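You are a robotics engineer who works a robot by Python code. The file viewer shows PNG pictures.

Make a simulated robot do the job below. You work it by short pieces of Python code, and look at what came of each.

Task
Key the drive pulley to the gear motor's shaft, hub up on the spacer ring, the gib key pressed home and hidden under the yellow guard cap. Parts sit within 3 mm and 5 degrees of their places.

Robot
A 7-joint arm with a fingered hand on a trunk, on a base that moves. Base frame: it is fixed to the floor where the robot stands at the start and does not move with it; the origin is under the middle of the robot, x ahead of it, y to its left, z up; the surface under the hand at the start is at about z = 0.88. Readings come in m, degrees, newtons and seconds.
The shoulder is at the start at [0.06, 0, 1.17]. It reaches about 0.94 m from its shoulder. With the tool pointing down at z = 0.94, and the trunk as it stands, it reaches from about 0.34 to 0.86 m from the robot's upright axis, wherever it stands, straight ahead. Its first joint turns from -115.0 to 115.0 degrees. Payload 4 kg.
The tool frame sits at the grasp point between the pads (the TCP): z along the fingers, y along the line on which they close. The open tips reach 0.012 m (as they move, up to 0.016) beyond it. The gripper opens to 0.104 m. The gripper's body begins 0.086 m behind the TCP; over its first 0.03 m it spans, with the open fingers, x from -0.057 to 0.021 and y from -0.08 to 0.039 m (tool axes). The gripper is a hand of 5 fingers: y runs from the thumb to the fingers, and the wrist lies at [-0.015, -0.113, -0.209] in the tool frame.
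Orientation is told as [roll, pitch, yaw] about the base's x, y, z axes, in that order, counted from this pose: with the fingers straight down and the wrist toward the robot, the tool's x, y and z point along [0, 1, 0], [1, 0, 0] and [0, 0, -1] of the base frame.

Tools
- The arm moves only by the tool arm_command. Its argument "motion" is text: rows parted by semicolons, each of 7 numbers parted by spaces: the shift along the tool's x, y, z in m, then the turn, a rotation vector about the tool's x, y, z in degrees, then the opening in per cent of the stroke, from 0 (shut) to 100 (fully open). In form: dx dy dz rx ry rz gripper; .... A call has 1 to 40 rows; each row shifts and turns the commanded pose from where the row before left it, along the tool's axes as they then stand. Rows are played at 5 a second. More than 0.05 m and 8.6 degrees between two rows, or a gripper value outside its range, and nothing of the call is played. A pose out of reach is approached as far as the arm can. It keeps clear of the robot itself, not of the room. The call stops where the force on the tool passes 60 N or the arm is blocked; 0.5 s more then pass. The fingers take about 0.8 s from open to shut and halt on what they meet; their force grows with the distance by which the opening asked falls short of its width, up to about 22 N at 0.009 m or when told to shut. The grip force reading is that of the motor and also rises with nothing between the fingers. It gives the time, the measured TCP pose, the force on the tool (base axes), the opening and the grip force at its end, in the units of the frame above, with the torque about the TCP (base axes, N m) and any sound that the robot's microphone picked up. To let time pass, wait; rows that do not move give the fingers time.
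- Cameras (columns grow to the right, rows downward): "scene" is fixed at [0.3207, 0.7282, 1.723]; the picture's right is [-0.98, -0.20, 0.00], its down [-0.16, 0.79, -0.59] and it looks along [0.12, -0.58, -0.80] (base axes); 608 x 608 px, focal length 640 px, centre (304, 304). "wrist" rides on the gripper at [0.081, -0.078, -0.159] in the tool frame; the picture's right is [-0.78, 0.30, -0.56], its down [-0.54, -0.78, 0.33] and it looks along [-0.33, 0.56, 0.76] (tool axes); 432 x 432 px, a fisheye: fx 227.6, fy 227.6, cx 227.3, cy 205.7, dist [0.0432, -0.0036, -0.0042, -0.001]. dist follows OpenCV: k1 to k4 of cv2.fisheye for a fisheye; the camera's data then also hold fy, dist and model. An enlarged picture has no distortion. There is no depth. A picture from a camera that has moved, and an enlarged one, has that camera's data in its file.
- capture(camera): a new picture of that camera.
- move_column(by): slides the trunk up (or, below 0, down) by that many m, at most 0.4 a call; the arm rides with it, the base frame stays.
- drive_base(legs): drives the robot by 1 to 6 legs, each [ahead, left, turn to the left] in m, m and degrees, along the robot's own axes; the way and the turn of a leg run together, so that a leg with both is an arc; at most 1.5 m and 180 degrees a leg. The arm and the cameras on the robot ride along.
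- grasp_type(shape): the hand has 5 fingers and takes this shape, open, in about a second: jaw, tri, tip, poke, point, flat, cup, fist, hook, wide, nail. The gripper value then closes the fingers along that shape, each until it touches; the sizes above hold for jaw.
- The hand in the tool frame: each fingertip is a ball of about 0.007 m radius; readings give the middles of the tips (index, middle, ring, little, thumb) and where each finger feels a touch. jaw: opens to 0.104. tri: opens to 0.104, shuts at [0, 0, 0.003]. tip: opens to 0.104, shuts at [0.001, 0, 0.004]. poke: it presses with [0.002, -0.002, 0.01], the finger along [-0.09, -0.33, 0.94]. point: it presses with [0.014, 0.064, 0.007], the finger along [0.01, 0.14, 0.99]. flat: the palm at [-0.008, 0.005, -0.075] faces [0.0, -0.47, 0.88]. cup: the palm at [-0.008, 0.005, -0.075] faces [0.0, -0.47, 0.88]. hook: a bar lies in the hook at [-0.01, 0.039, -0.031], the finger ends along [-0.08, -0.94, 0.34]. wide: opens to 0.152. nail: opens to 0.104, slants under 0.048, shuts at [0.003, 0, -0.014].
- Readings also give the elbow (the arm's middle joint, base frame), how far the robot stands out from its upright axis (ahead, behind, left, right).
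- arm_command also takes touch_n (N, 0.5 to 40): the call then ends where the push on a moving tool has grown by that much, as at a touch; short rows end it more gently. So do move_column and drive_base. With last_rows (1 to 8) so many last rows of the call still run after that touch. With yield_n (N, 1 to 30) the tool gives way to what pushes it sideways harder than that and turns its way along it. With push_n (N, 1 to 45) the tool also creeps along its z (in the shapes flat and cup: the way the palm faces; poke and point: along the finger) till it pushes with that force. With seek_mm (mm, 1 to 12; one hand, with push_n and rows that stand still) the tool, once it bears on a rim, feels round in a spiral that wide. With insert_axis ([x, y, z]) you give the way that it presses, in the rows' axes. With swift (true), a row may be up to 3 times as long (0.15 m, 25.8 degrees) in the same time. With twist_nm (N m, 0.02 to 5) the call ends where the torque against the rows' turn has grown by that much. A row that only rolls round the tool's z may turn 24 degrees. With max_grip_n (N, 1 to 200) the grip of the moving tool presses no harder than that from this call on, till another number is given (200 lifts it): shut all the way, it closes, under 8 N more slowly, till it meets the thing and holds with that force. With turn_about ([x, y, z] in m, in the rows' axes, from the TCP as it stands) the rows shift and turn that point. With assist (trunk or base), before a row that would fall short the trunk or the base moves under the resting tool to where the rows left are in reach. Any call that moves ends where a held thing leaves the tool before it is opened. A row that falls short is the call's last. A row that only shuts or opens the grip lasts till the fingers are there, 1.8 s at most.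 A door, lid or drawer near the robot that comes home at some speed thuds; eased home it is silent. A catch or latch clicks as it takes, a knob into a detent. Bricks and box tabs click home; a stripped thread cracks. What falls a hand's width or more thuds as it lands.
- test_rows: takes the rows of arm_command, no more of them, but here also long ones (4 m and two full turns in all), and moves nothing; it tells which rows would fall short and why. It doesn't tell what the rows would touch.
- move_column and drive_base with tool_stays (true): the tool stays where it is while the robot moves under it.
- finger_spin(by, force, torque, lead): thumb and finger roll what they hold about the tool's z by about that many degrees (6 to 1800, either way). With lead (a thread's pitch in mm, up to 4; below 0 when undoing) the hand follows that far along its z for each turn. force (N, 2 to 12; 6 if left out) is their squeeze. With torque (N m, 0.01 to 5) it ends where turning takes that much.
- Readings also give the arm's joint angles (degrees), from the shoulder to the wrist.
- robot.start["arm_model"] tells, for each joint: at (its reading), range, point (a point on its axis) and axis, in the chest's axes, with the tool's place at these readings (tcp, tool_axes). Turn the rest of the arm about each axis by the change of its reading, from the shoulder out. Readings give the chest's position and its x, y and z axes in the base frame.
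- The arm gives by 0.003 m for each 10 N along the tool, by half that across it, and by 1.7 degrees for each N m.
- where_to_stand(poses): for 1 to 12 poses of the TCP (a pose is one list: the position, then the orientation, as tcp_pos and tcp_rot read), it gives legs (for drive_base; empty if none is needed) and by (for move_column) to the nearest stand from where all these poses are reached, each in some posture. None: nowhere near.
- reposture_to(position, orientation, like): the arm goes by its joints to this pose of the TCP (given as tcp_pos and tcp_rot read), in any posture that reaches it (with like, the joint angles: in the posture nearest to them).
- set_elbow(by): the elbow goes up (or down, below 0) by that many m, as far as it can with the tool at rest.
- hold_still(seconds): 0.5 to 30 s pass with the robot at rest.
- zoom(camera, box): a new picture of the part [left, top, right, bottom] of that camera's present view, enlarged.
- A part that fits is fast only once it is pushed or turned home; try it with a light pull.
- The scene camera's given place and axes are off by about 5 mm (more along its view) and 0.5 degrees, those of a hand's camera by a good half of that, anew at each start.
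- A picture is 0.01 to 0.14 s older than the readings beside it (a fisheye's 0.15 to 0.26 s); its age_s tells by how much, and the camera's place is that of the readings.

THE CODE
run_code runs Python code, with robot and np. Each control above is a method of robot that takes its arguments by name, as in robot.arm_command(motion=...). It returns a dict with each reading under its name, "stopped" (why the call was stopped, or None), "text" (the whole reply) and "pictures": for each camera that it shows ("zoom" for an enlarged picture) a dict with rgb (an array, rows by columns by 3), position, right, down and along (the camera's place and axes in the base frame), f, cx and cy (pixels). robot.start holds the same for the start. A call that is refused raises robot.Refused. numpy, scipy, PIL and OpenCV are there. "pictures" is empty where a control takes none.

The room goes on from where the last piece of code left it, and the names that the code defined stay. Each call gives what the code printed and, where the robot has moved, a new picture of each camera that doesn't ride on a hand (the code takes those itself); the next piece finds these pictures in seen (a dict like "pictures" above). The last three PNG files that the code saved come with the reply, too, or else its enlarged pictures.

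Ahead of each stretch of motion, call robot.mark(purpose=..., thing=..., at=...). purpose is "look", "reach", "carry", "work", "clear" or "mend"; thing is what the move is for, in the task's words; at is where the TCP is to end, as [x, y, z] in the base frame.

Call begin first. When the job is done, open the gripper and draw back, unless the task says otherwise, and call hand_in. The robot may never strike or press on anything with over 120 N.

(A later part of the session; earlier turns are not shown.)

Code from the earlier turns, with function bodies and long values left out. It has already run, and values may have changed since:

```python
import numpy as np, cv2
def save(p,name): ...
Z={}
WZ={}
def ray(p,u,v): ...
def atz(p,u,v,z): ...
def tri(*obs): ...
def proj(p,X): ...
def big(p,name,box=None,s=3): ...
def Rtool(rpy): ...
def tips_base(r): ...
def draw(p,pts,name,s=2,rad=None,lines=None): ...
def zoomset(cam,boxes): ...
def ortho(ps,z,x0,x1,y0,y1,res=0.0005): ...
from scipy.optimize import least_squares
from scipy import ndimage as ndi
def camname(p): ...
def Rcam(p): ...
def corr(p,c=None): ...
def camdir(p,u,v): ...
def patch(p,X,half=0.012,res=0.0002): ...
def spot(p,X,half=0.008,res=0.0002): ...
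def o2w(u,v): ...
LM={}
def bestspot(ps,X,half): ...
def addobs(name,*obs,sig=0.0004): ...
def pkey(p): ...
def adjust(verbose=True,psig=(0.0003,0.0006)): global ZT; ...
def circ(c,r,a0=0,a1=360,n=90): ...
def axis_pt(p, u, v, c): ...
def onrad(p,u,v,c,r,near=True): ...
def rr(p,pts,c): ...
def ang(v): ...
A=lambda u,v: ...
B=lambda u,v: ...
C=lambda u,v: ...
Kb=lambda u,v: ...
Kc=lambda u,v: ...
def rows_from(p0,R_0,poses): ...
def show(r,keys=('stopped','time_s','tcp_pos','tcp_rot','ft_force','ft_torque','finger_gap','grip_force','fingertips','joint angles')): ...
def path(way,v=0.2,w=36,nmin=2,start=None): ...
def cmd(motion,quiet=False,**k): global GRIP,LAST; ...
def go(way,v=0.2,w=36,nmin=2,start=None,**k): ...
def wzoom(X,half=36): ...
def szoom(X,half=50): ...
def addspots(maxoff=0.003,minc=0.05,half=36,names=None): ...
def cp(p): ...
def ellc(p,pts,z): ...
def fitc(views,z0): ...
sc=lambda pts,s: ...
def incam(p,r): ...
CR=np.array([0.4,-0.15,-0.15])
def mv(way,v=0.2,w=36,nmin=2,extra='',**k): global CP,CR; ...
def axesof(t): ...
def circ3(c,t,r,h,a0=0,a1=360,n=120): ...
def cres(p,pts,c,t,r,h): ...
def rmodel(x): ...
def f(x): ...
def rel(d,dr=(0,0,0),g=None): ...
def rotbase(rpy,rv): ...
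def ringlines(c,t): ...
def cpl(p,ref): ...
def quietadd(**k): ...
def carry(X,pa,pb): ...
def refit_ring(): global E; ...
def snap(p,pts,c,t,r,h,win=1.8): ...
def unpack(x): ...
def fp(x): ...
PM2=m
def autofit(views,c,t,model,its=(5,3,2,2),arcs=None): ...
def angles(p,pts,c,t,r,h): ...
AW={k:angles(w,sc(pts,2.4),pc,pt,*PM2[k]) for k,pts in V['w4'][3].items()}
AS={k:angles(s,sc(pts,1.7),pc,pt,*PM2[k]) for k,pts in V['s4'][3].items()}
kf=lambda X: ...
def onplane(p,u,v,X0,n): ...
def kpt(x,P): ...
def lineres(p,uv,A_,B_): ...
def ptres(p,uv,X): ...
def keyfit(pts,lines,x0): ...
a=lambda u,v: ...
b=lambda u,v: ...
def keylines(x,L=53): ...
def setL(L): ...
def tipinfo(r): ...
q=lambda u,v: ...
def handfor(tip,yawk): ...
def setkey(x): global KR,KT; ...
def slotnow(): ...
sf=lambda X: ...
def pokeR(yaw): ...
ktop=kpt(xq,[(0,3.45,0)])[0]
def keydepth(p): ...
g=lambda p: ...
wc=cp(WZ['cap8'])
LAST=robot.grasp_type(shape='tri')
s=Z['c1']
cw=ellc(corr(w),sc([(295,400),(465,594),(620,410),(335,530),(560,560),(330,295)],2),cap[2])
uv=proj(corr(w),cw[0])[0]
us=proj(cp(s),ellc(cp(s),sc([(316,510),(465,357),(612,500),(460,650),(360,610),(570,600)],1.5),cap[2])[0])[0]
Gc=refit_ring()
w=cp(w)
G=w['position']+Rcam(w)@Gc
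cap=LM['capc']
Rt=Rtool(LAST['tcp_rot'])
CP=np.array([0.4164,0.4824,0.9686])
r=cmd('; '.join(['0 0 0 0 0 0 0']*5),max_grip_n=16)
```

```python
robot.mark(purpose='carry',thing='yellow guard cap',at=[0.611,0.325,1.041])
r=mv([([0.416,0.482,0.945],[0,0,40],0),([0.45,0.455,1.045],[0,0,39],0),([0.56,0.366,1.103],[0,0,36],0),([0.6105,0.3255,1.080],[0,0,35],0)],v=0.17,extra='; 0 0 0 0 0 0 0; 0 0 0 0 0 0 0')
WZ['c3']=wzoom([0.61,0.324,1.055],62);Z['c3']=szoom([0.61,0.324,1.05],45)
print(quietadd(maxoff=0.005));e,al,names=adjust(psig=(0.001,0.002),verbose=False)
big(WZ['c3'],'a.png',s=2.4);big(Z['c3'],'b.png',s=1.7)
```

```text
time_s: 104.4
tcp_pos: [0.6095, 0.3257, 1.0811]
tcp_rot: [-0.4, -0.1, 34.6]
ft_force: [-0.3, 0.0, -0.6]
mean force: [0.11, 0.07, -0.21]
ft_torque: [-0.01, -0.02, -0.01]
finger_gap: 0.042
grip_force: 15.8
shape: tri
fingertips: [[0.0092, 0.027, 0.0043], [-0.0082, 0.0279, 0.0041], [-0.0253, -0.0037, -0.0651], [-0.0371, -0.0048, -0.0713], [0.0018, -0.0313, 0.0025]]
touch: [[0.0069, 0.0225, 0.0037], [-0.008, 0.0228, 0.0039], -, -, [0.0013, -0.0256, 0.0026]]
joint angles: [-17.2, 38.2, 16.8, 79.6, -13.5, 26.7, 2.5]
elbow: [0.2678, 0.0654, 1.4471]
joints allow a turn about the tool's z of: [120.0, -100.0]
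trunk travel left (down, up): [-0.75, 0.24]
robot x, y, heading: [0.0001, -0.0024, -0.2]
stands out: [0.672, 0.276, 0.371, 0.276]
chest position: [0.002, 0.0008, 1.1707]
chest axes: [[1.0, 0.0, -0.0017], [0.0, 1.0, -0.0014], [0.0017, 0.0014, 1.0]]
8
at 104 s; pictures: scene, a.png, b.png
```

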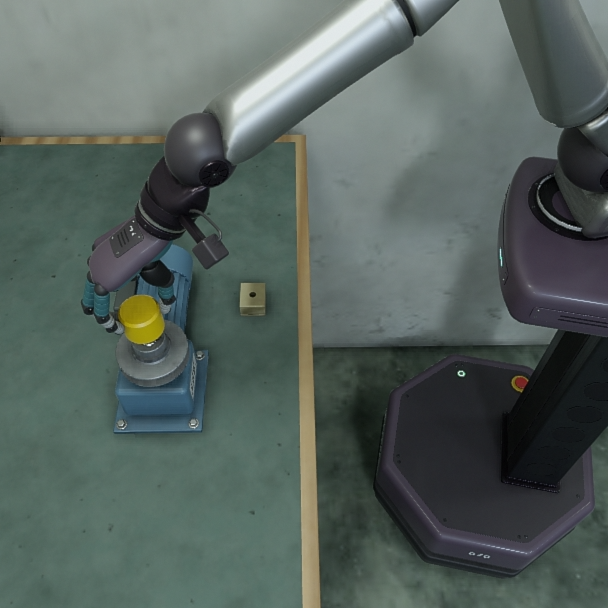

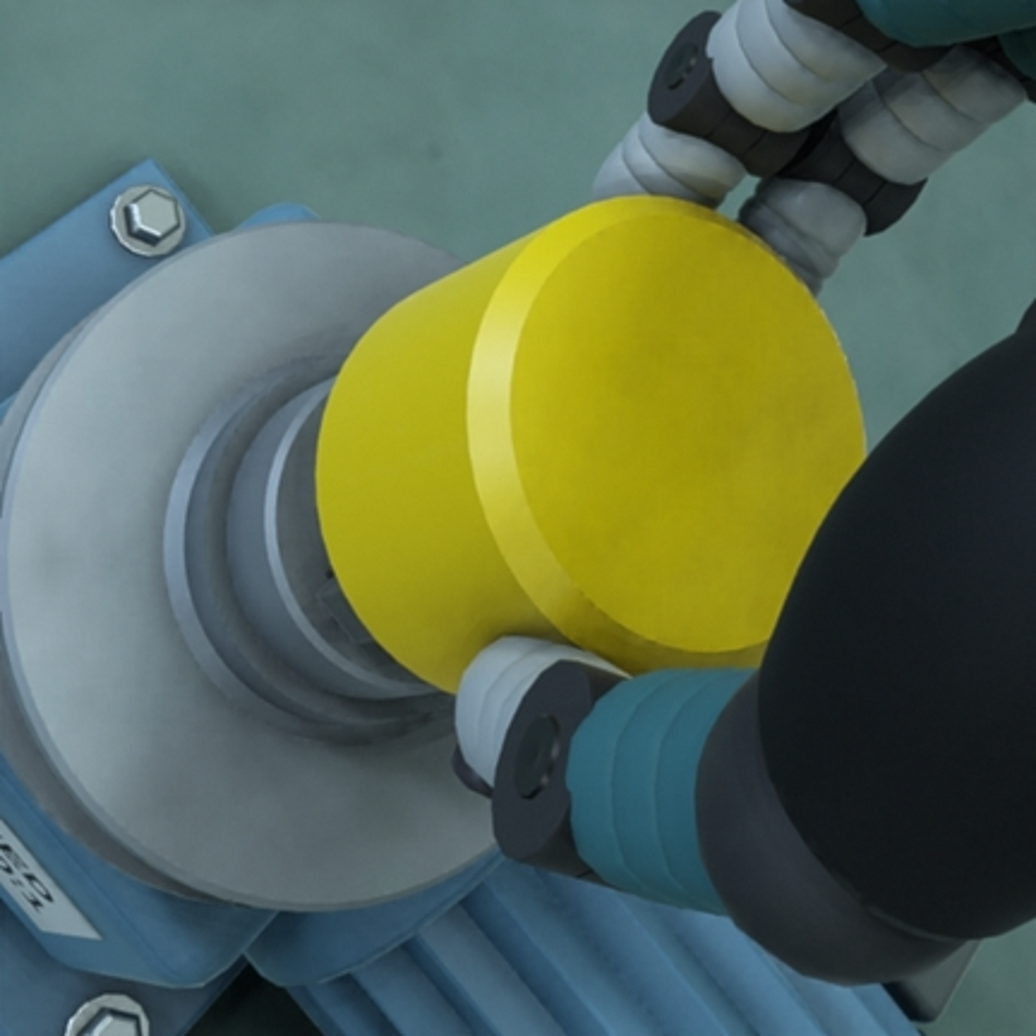

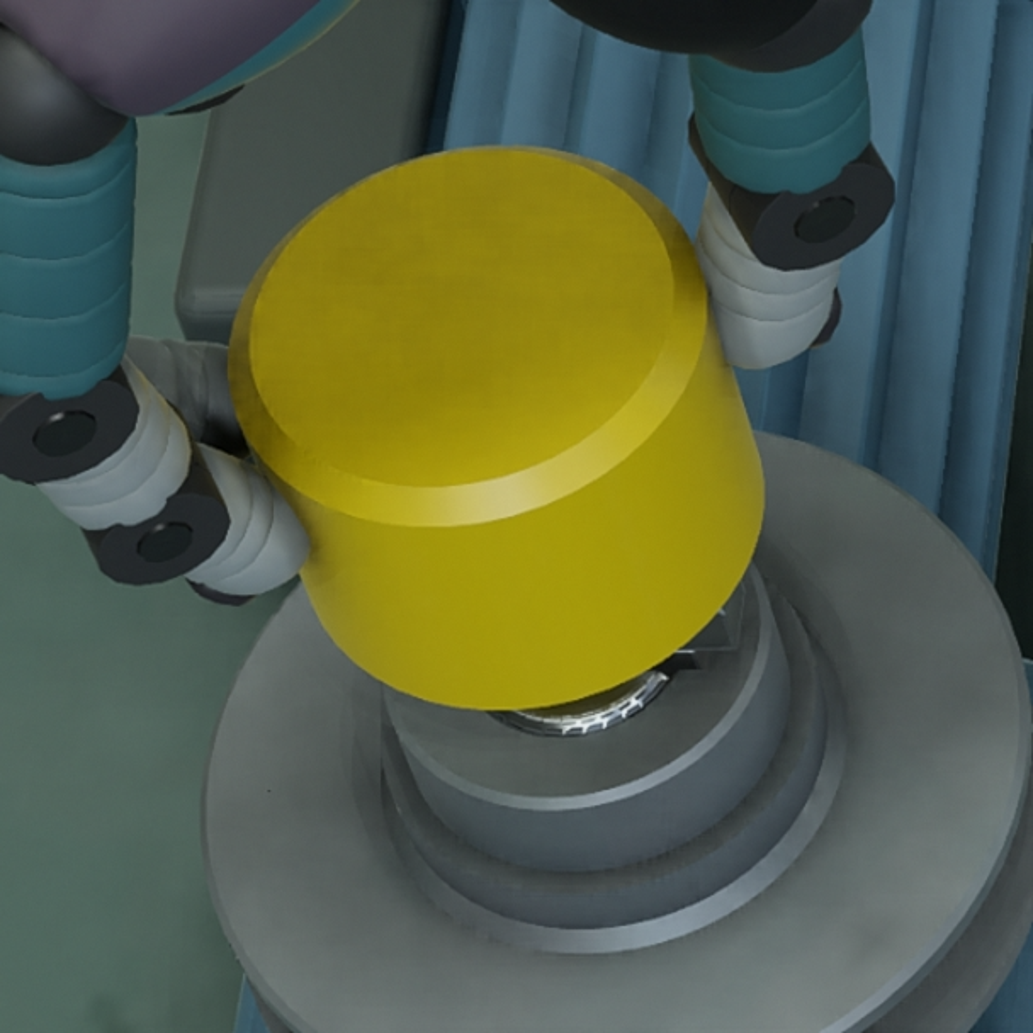

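```python
w=cp(WZ['c3']);s=cp(Z['c3'])
CM=dict(top=(.0225,0),sh=(.0255,-.003),bot=(.0255,-.0372))
CW=dict(top=[(511,410),(540,540),(620,625),(720,652),(540,290),(600,232)],sh=[(467,410),(490,530),(490,300),(640,196)],bot=[(316,475),(340,590),(410,670),(345,365)])
CS=dict(top=[(430,487),(540,462),(630,400),(674,290),(250,350),(320,462),(640,205)],sh=[(440,526),(560,498),(660,425),(708,300),(229,370),(330,505)],bot=[(500,711),(620,685),(720,610),(764,495),(380,680)])
EC=[(w,k,sc(v,2.4)) for k,v in CW.items()]+[(s,k,sc(v,1.7)) for k,v in CS.items()]
def fc(x):
    m=dict(top=(x[5],0),sh=(x[6],x[7]),bot=(x[6],x[8]));return np.r_[np.concatenate([cres(p,pts,x[:3],x[3:5],*m[k]) for p,k,pts in EC])*1000,(x[5:]-[.0225,.0255,-.003,-.0372])*500]
x=np.r_[.609,.324,1.09,0,0,.0225,.0255,-.003,-.0372]
for it in range(2):
    so=least_squares(fc,x,x_scale=1e-3,loss='soft_l1',f_scale=.15);x=so.x;CM=dict(top=(x[5],0),sh=(x[6],x[7]),bot=(x[6],x[8]))
    print(x[:3],np.degrees(x[3:5]),x[5:]*1000,np.median(np.abs(so.fun)))
    if it==0: EC=[(p,k,snap(p,pts,x[:3],x[3:5],*CM[k],win=2)) for p,k,pts in EC]
XC=x;cb=x[:3]+x[8]*axesof(x[3:5])[:,2]
CAW={k:angles(w,sc(v,2.4),x[:3],x[3:5],*CM[k]) for k,v in CW.items()};CAS={k:angles(s,sc(v,1.7),x[:3],x[3:5],*CM[k]) for k,v in CS.items()}
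HA=lambda A_:{k:v for k,v in A_.items() if k in('top','fil','filb','fl','flfar')}
xh,mh=autofit([(w,HA(AW)),(s,HA(AS))],np.r_[LM['shaft'][:2],1.026],[0,0],PM2,its=(4,3,2));print('hub',xh[:3],np.degrees(xh[3:]),mh,'shaft',LM['shaft'],'cap bottom',cb,(cb-xh[:3])*1000)
Ls=[circ3(x[:3],x[3:5],*v) for v in CM.values()]+[circ3(xh[:3],xh[3:],*PM2[k]) for k in ('top','fil','filb','fl')]
draw(w,None,'a.png',s=2.4,lines=Ls);draw(s,None,'b.png',s=1.7,lines=Ls)
```

```text
[0.6082 0.3249 1.0906] [1.3793 0.9358] [ 22.5461  25.4293  -2.917  -37.2839] 0.13950914600621409
[0.6083 0.3249 1.0906] [1.3133 1.061 ] [ 22.5416  25.4866  -2.9868 -37.1873] 0.1360951700031019
hub [0.6089 0.3241 1.0259] [-0.1631  0.3132] 0.09316348485969136 shaft [0.6093 0.3243 1.0253] cap bottom [0.6076 0.3258 1.0534] [-1.3246  1.6198 27.532 ]
at 104 s; pictures: a.png, b.png
```

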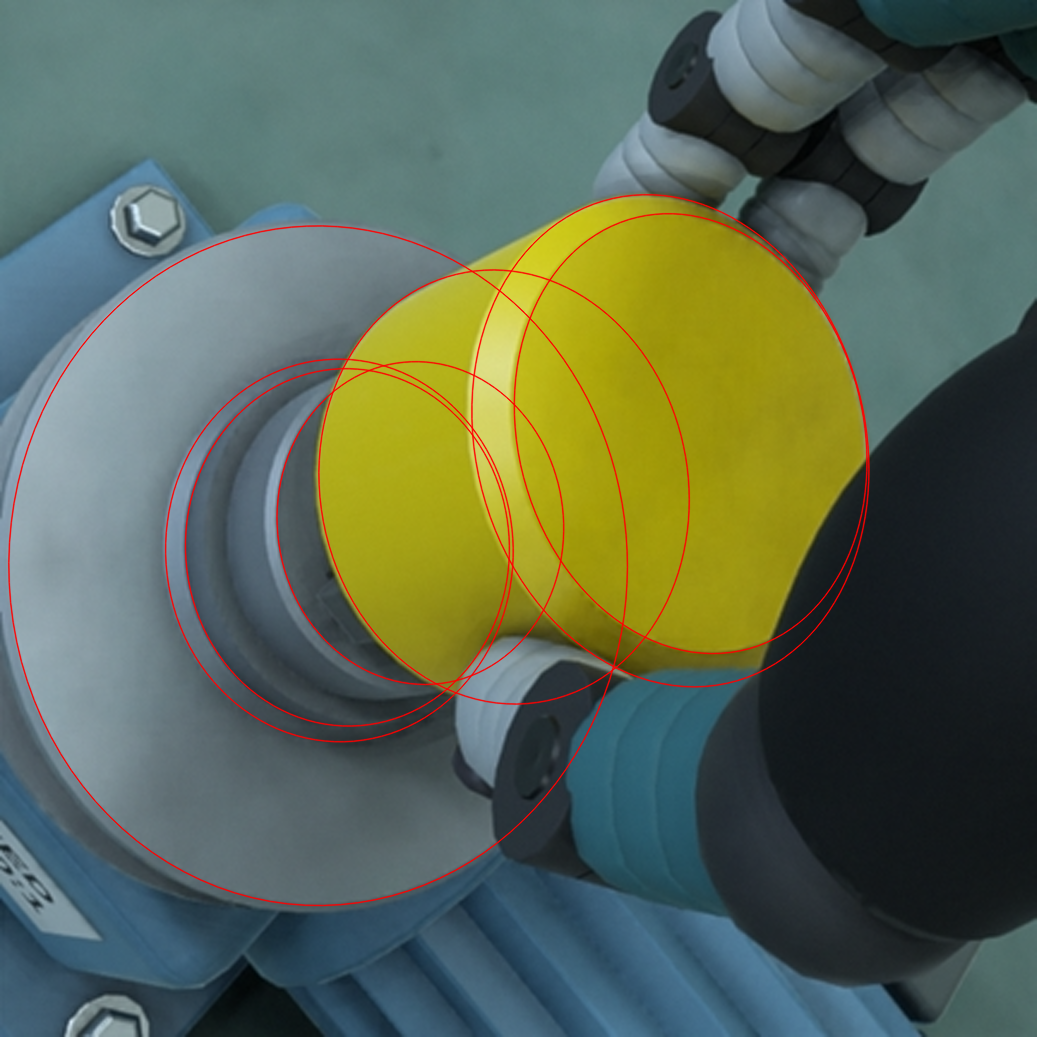

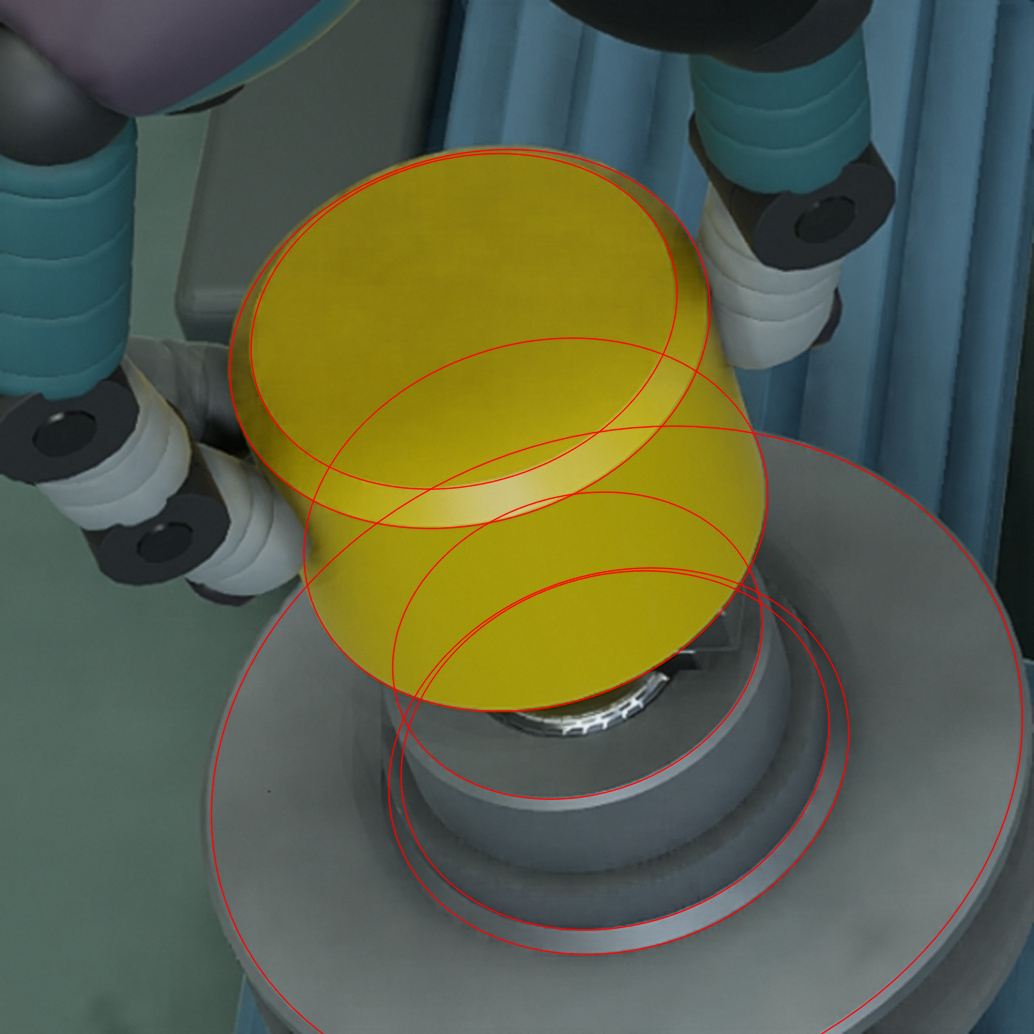

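```python
cr=rotbase(CR,[-1.3,-0.95,0])
r=mv([(CP+[0.001,-0.0009,-0.009],cr,0),(CP+[0.001,-0.0009,-0.025],cr,0)],v=0.022,touch_n=4,extra='; 0 0 0 0 0 0 0',quiet=True);print(r['tcp_pos'],r['tcp_rot'],r['ft_force'],r['stopped'])
WZ['c4']=wzoom([0.61,0.324,1.04],62);Z['c4']=szoom([0.61,0.324,1.035],45)
print(quietadd(maxoff=0.005));e,al,names=adjust(psig=(0.001,0.002),verbose=False)
w3=cp(WZ['c3']);w=cp(WZ['c4']);s=cp(Z['c4'])
x3,_=autofit([(w3,CAW),(cp(Z['c3']),CAS)],XC[:3],XC[3:5],CM,its=(3,2))
x4,m4=autofit([(w,CAW),(s,CAS)],carry(x3[:3],w3,w),[0,0],CM,its=(4,3,2));cb=x4[:3]+XC[8]*axesof(x4[3:5])[:,2]
HB=lambda A_:{k:v for k,v in A_.items() if k in('fil','filb','fl')}
xh,mh=autofit([(w,HB(AW)),(s,HB(AS))],xh[:3],[0,0],PM2,its=(4,3,2))
print('cap',x4[:3],np.degrees(x4[3:]),m4,'hub',xh[:3],np.degrees(xh[3:]),mh,'off',(cb-xh[:3])*1000,(cb-LM['shaft'])*1000)
Ls=[circ3(x4[:3],x4[3:5],*v) for v in CM.values()]+[circ3(xh[:3],xh[3:],*PM2[k]) for k in ('fil','filb','fl')]
draw(w,None,'a.png',s=2.4,lines=Ls);draw(s,None,'b.png',s=1.7,lines=Ls)
```

```text
[0.6101, 0.3243, 1.0569] [-1.5, -0.1, 34.6] [0.7, 1.2, -0.3] None
7
cap [0.6088 0.3242 1.0659] [0.3191 0.2592] 0.08293266993477577 hub [0.609  0.3244 1.0262] [-0.0593  1.366 ] 0.041461743086928425 off [-0.3496 -0.0674  2.5105] [-0.6515  0.0396  3.4883]
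at 106 s; pictures: scene, a.png, b.png
```

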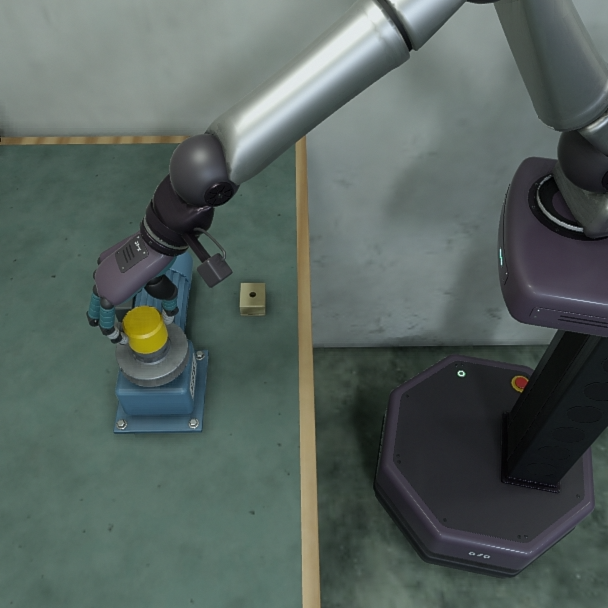

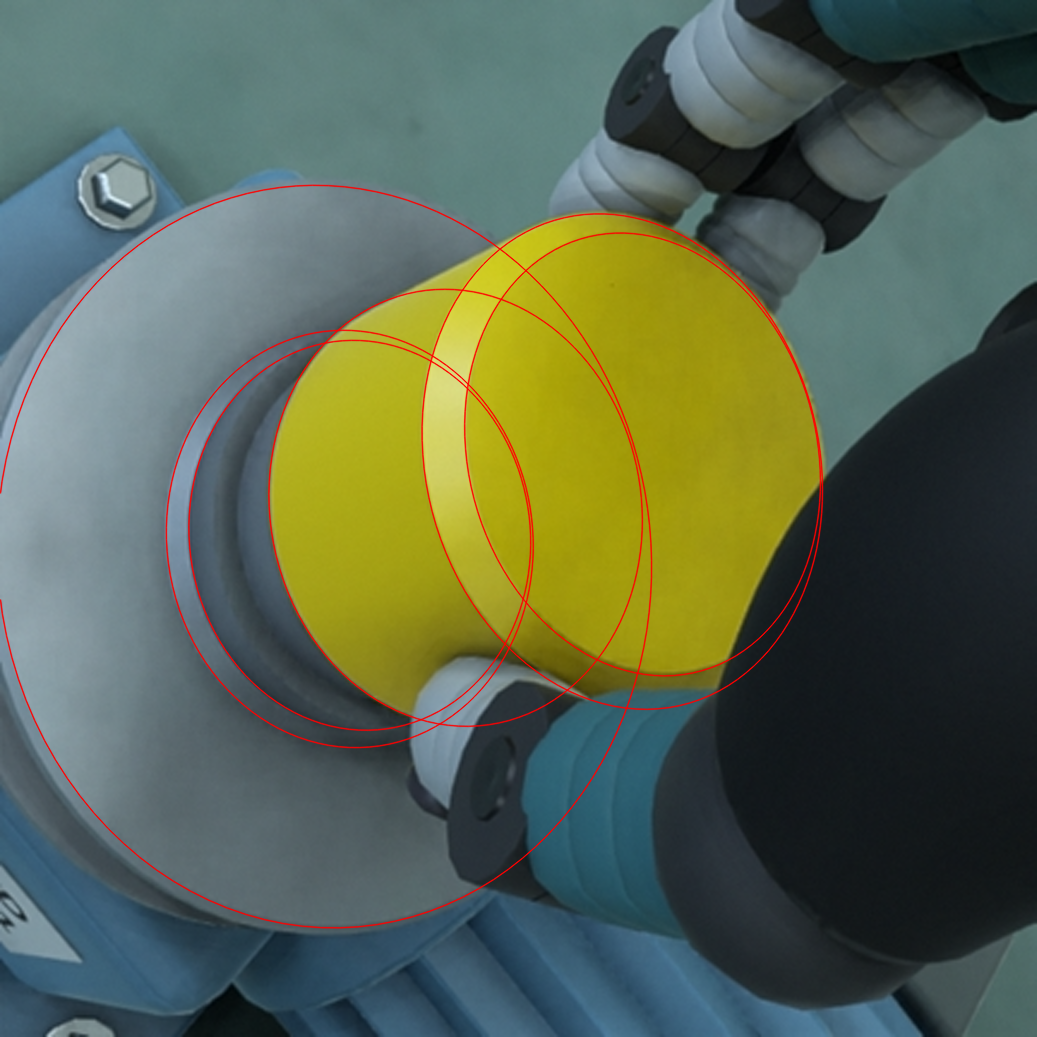

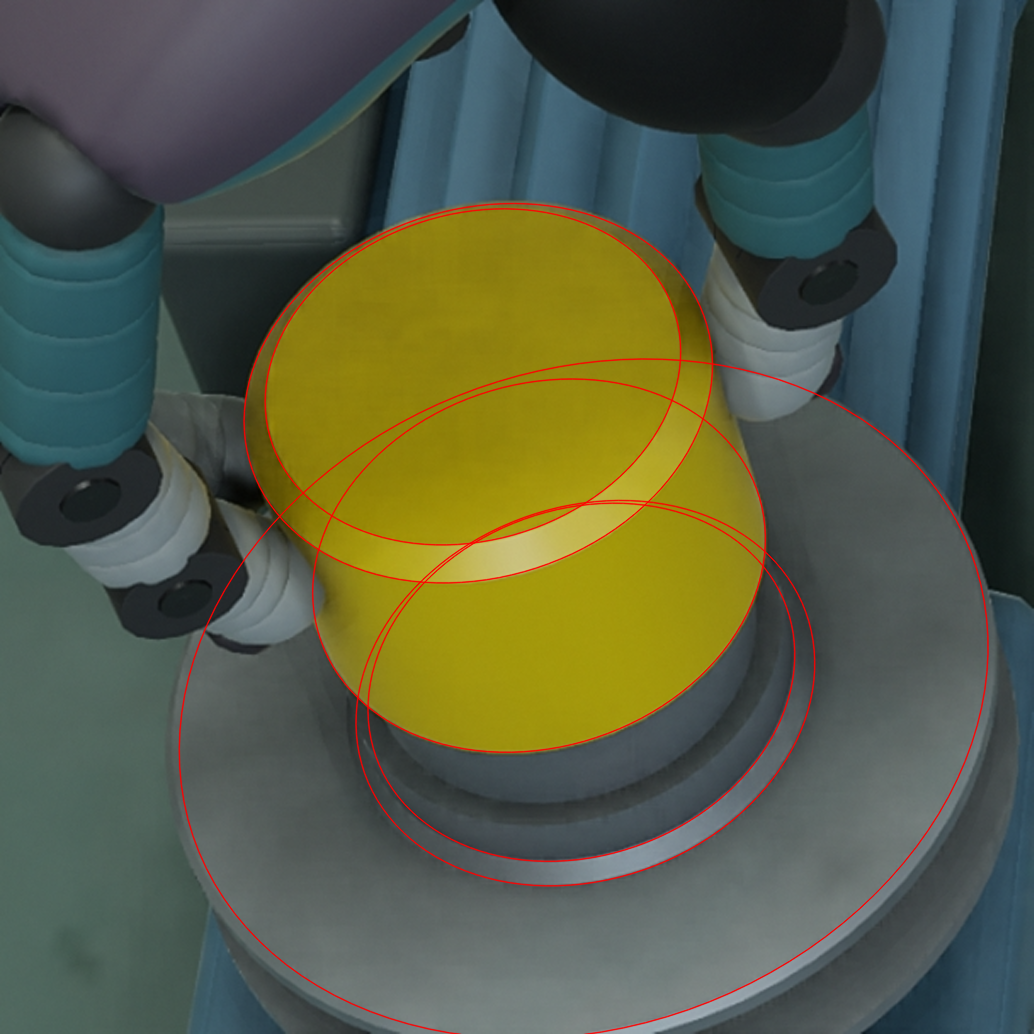

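```python
robot.mark(purpose='work',thing='yellow guard cap',at=[0.611,0.324,1.041])
r=mv([rel([0.0003,0,-0.002]),rel([0.0003,0,-0.018])],v=0.009,touch_n=9)
def capnow(x0,tag):
    WZ[tag]=wzoom([0.61,0.324,1.035],62);Z[tag]=szoom([0.61,0.324,1.03],45);s=cp(Z[tag])
    zs_=[]
    g=np.asarray(Z[tag]['rgb']).astype(float);yel=(g[...,0]+g[...,1])/2-g[...,2]
    for an in (100,115,130,145,160):
        zz=np.arange(1.005,1.04,0.00005);U=proj(s,np.c_[np.full(len(zz),xh0[0]+0.0255*np.cos(np.radians(an))),np.full(len(zz),xh0[1]+0.0255*np.sin(np.radians(an))),zz])
        v=ndi.map_coordinates(yel,[U[:,1]-.5,U[:,0]-.5],order=1);zs_.append(zz[np.argmax(v>v[-60:].mean()/2)])
    print('rim z',np.array(zs_));big(WZ[tag],'a.png',s=2.0);big(Z[tag],'b.png',s=1.7)
xh0=np.array([0.609,0.3242]);capnow(None,'c5')
```

```text
time_s: 109.2
tcp_pos: [0.6107, 0.3238, 1.0404]
tcp_rot: [-1.5, -0.1, 34.6]
ft_force: [-0.7, 0.2, 2.3]
ft_torque: [-0.02, 0.02, 0.02]
finger_gap: 0.042
grip_force: 15.8
shape: tri
fingertips: [[0.0092, 0.027, 0.0043], [-0.0082, 0.0279, 0.0041], [-0.0253, -0.0037, -0.0651], [-0.0371, -0.0048, -0.0713], [0.0023, -0.0308, 0.0028]]
touch: [[0.0082, 0.0236, 0.0039], [-0.0085, 0.023, 0.0045], -, -, [0.0021, -0.0264, 0.0031]]
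joint angles: [-19.3, 41.2, 13.9, 81.6, -15.4, 21.3, 4.2]
elbow: [0.2813, 0.0755, 1.4335]
joints allow a turn about the tool's z of: [120.0, -100.0]
trunk travel left (down, up): [-0.75, 0.24]
robot x, y, heading: [0.0001, -0.0024, -0.2]
stands out: [0.672, 0.276, 0.37, 0.276]
chest position: [0.0018, 0.0009, 1.1707]
chest axes: [[1.0, 0.0001, -0.0015], [-0.0001, 1.0, -0.0015], [0.0015, 0.0015, 1.0]]
rim z [1.013  1.0129 1.0128 1.0128 1.0128]
at 109 s; pictures: scene, a.png, b.png
```

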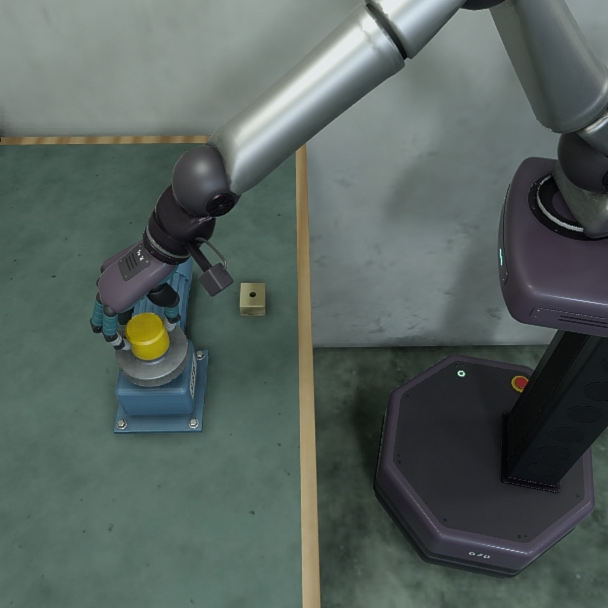

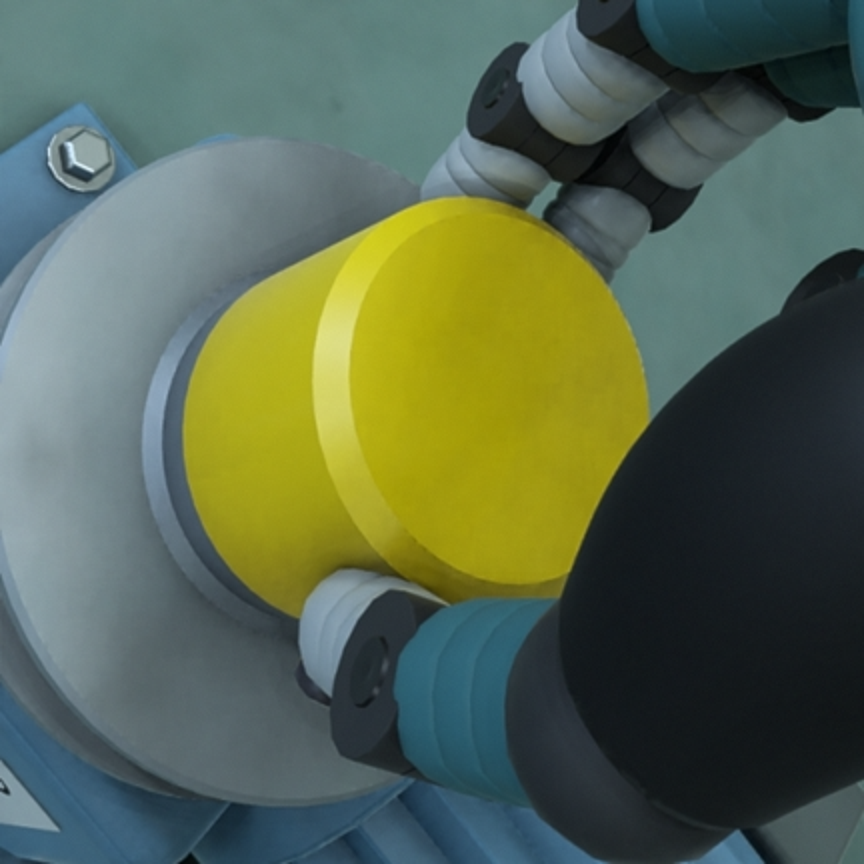

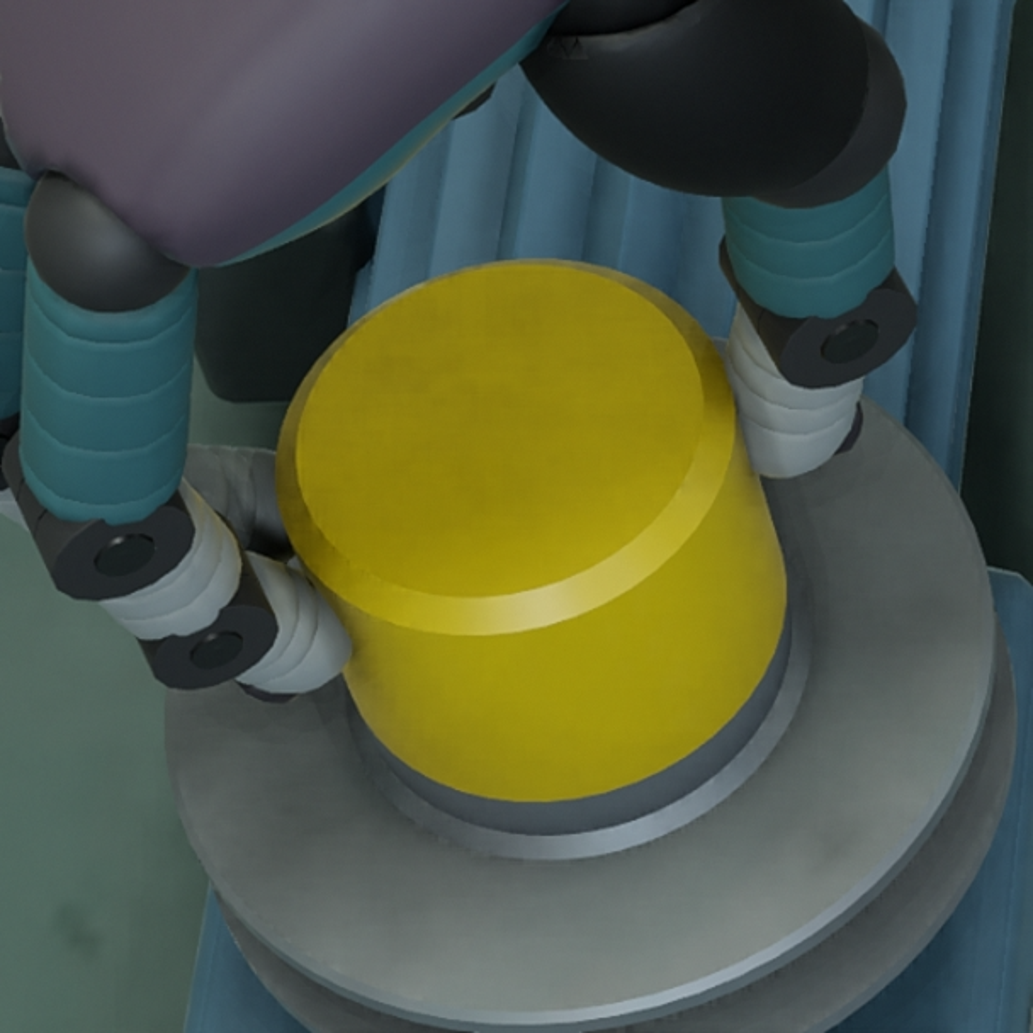

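```python
r=cmd('; '.join(['0 0 0 0 0 0 0']*8),push_n=20,max_grip_n=200)
capnow(None,'c6')
```

```text
time_s: 111.2
tcp_pos: [0.6113, 0.3244, 1.038]
tcp_rot: [-1.5, -0.4, 34.7]
ft_force: [-2.7, 0.0, 20.4]
mean force: [-1.79, 0.03, 15.81]
ft_torque: [-0.07, 0.18, 0.06]
finger_gap: 0.042
grip_force: 21.6
shape: tri
fingertips: [[0.0092, 0.027, 0.0043], [-0.0094, 0.0249, 0.0036], [-0.0253, -0.0037, -0.0651], [-0.0371, -0.0048, -0.0713], [0.0015, -0.031, 0.0027]]
touch: [[0.0067, 0.0226, 0.0037], [-0.0074, 0.0226, 0.003], -, -, [0.0024, -0.0279, 0.0029]]
joint angles: [-19.4, 41.7, 13.8, 81.3, -15.5, 20.9, 4.2]
elbow: [0.2843, 0.077, 1.4336]
joints allow a turn about the tool's z of: [120.0, -100.0]
trunk travel left (down, up): [-0.75, 0.24]
robot x, y, heading: [0.0001, -0.0024, -0.2]
stands out: [0.673, 0.276, 0.37, 0.276]
chest position: [0.0001, 0.0011, 1.1717]
chest axes: [[1.0, 0.0, 0.0001], [0.0, 1.0, -0.0006], [-0.0001, 0.0006, 1.0]]
heard: snap
rim z [1.0129 1.0129 1.0129 1.0129 1.013 ]
at 111 s; pictures: scene, a.png, b.png
```

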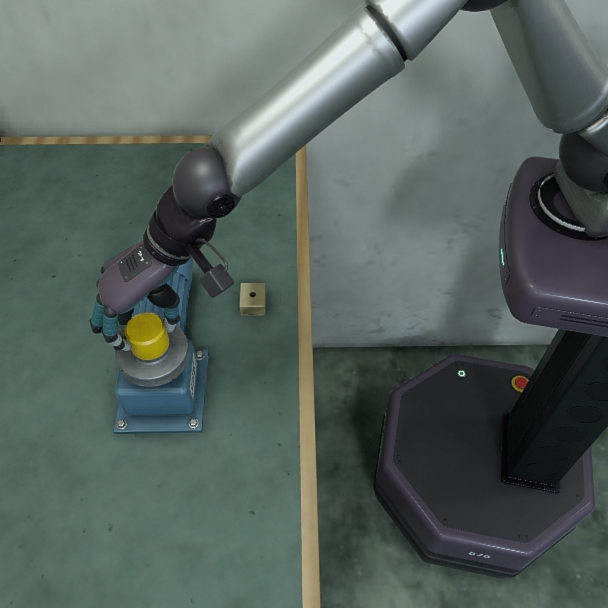

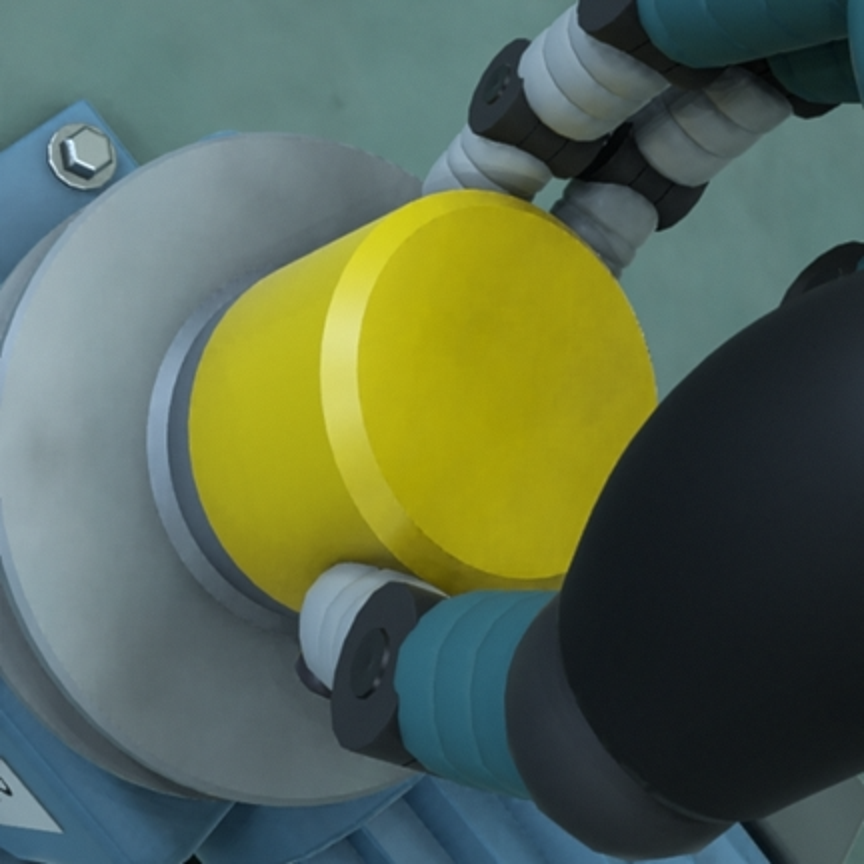

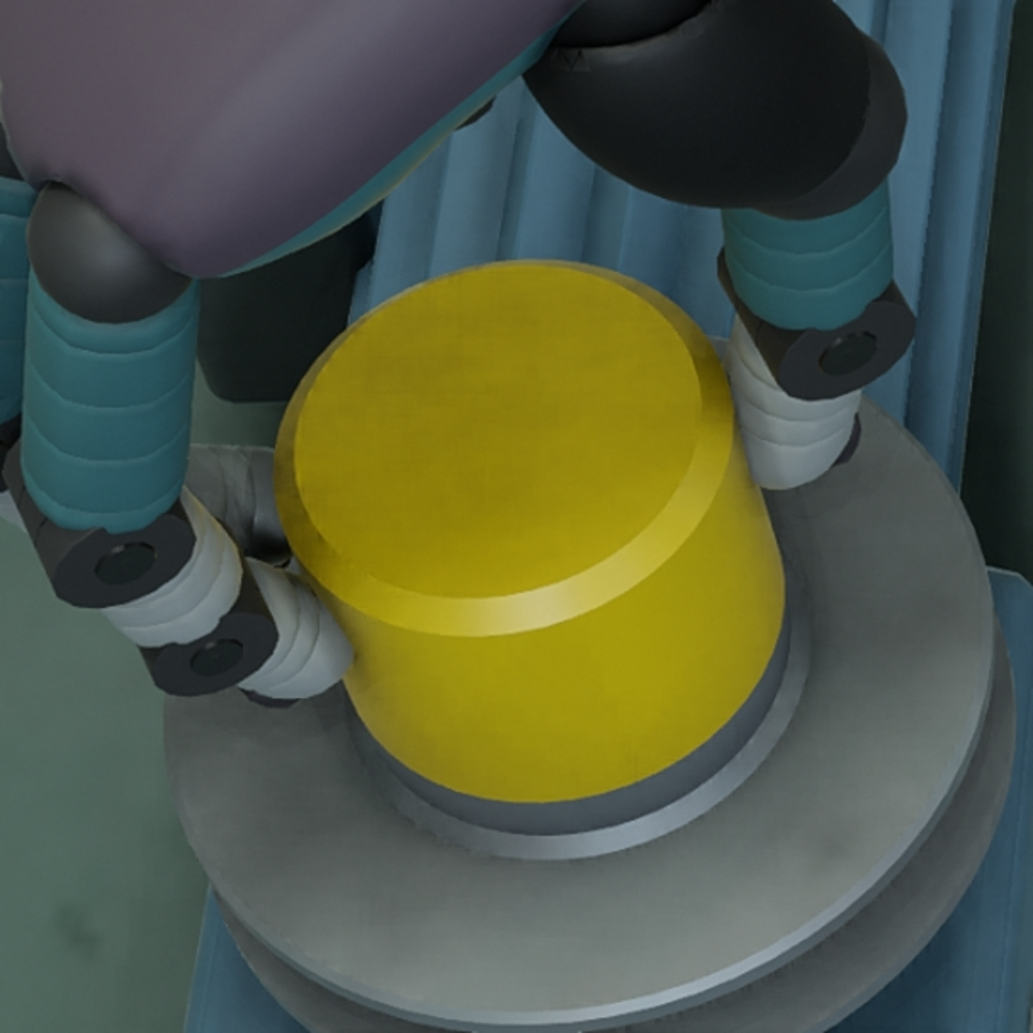

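```python
robot.mark(purpose='clear',thing='yellow guard cap',at=[0.54,0.26,1.17])
r=cmd('0 0 -0.004 0 0 0 0; 0 0 -0.004 0 0 0 0; 0 0 -0.003 0 0 0 0',quiet=True);print(r['tcp_pos'],r['ft_force'])
r=cmd('0 0 0 0 0 0 72',quiet=True);print(r['tcp_pos'],r['ft_force'],r['finger_gap'])
CP=np.array(r['tcp_pos'])
r=mv([(CP+[0,0,0.04],CR,80),(CP+[-0.012,-0.012,0.085],CR+[0,0,-2],95),([0.54,0.26,1.17],[0,0,25],100)],v=0.15)
Z['e1']=szoom([0.61,0.324,1.02],50);WZ['e1']=wzoom([0.61,0.324,1.01],45)
big(Z['e1'],'a.png',s=1.6);big(WZ['e1'],'b.png',s=2.2)
```

```text
[0.6117, 0.3246, 1.0391] [-0.5, 1.5, 6.3]
[0.612, 0.3244, 1.0392] [-0.3, 0.2, 0.1] 0.0768
time_s: 116.7
tcp_pos: [0.5369, 0.2593, 1.1697]
tcp_rot: [-0.4, 0.0, 24.6]
ft_force: [-0.6, 0.6, -0.9]
ft_torque: [0.01, -0.01, -0.02]
finger_gap: 0.0976
grip_force: 0.0
shape: tri
fingertips: [[0.0085, 0.0578, 0.0022], [-0.0077, 0.059, 0.0038], [-0.0245, -0.0073, -0.0544], [-0.0361, -0.0074, -0.0619], [-0.0007, -0.0587, 0.0012]]
joint angles: [-17.3, 17.2, 12.8, 94.2, -11.6, 32.4, 11.3]
elbow: [0.1608, 0.0327, 1.5036]
joints allow a turn about the tool's z of: [130.0, -130.0]
trunk travel left (down, up): [-0.75, 0.24]
robot x, y, heading: [0.0001, -0.0024, -0.2]
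stands out: [0.614, 0.276, 0.303, 0.276]
chest position: [0.0013, 0.001, 1.1706]
chest axes: [[1.0, 0.0, -0.0011], [0.0, 1.0, -0.0011], [0.0011, 0.0011, 1.0]]
at 117 s; pictures: scene, a.png, b.png
```

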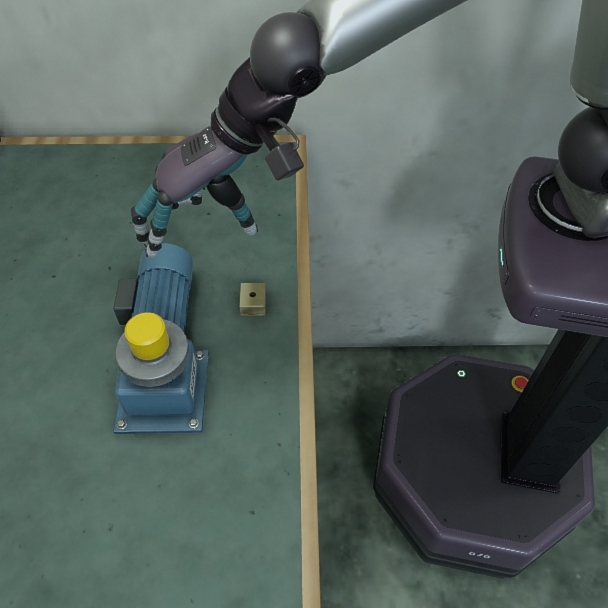

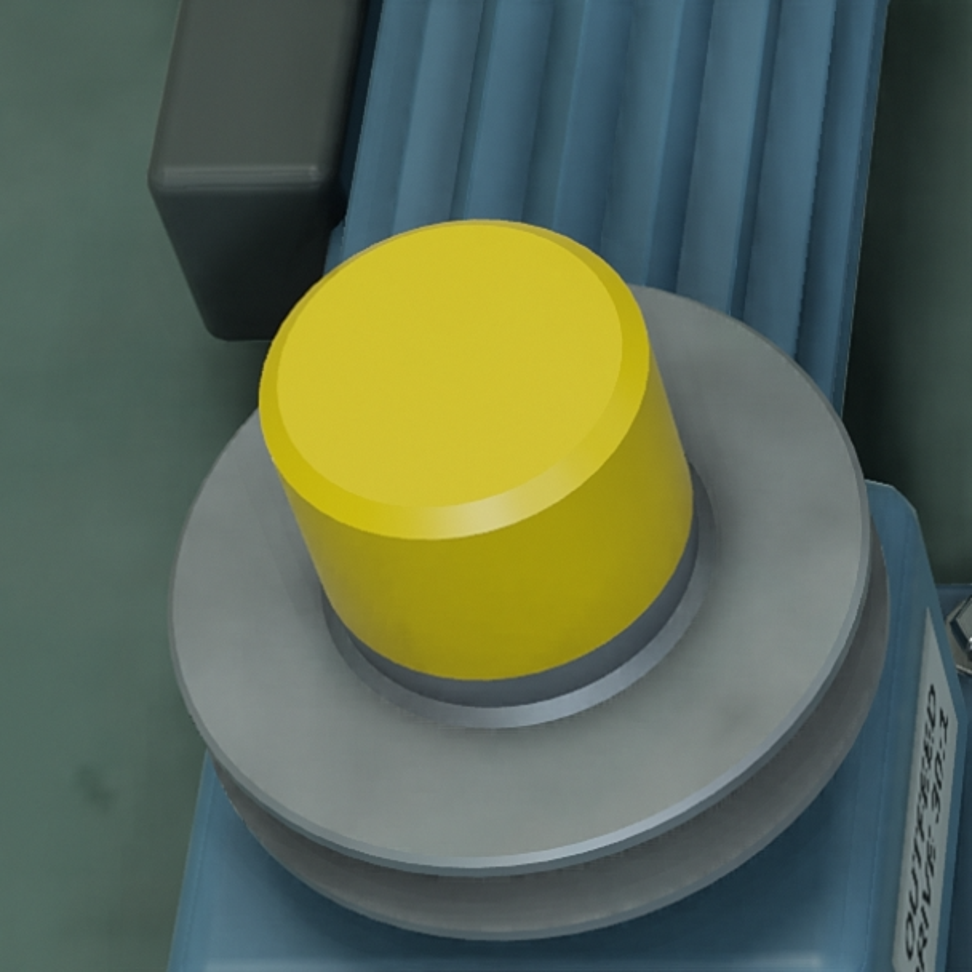

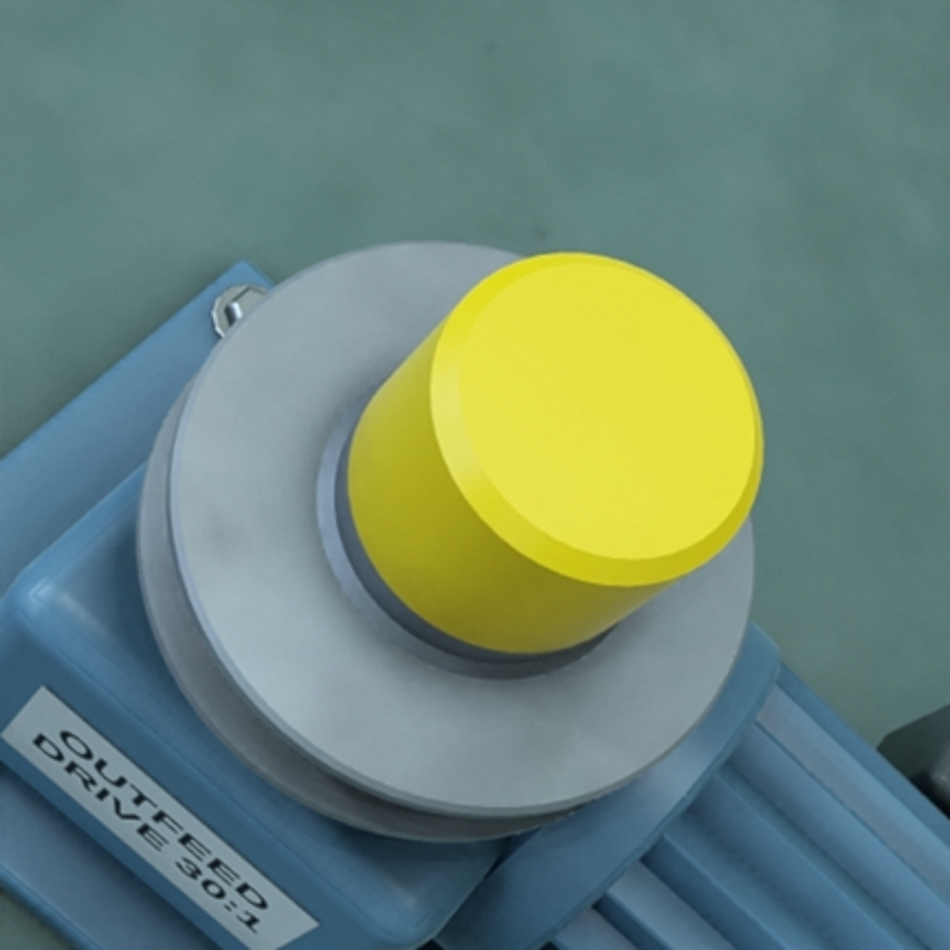

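```python
quietadd(maxoff=0.005);e,al,names=adjust(psig=(0.001,0.002),verbose=False)
w=cp(WZ['e1']);s=cp(Z['e1']);sh=LM['shaft']
xc,mc=autofit([(w,dict(top=[130,180,230,280,330],sh=[0,60,140,180,220,260,310],bot=[170,200,230,260])),(s,CAS)],[0.609,0.3242,1.050],[0,0],CM,its=(4,3,2))
xh,mh=autofit([(w,dict(fil=[170,200,230],filb=[170,200,230],fl=[150,190,230,270],bot=[160,200,240])),(s,{k:v for k,v in AS.items() if k in('fil','filb','fl','bot')})],[0.609,0.3242,1.026],[0,0],PM2,its=(4,3,2))
print('cap top vs shaft end (mm)',(xc[:3]-sh)*1000,'tilt',np.degrees(xc[3:]),mc)
print('hub top vs shaft end (mm)',(xh[:3]-sh)*1000,'tilt',np.degrees(xh[3:]),mh)
print('cap rim below hub top (mm)',(xh[2]-(xc[2]-0.0372))*1000)
big(szoom([0.522,0.14,0.9],30),'a.png',s=1)
```

```text
cap top vs shaft end (mm) [ 0.254  -0.464  24.5436] tilt [0.0834 0.4259] 0.12390314908516403
hub top vs shaft end (mm) [ 0.3737 -0.3659  0.2507] tilt [-0.3693  0.8142] 0.07215258289531153
cap rim below hub top (mm) 12.907104259566538
at 117 s; pictures: a.png
```

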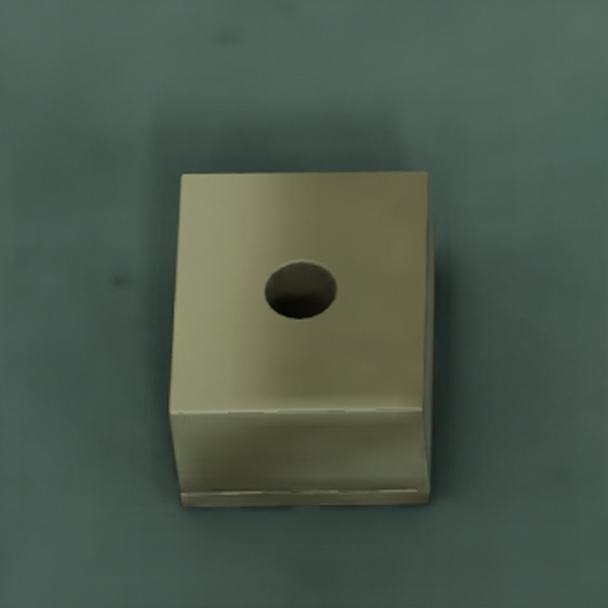

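Request:
hand_in()

```text
Handed in.
```

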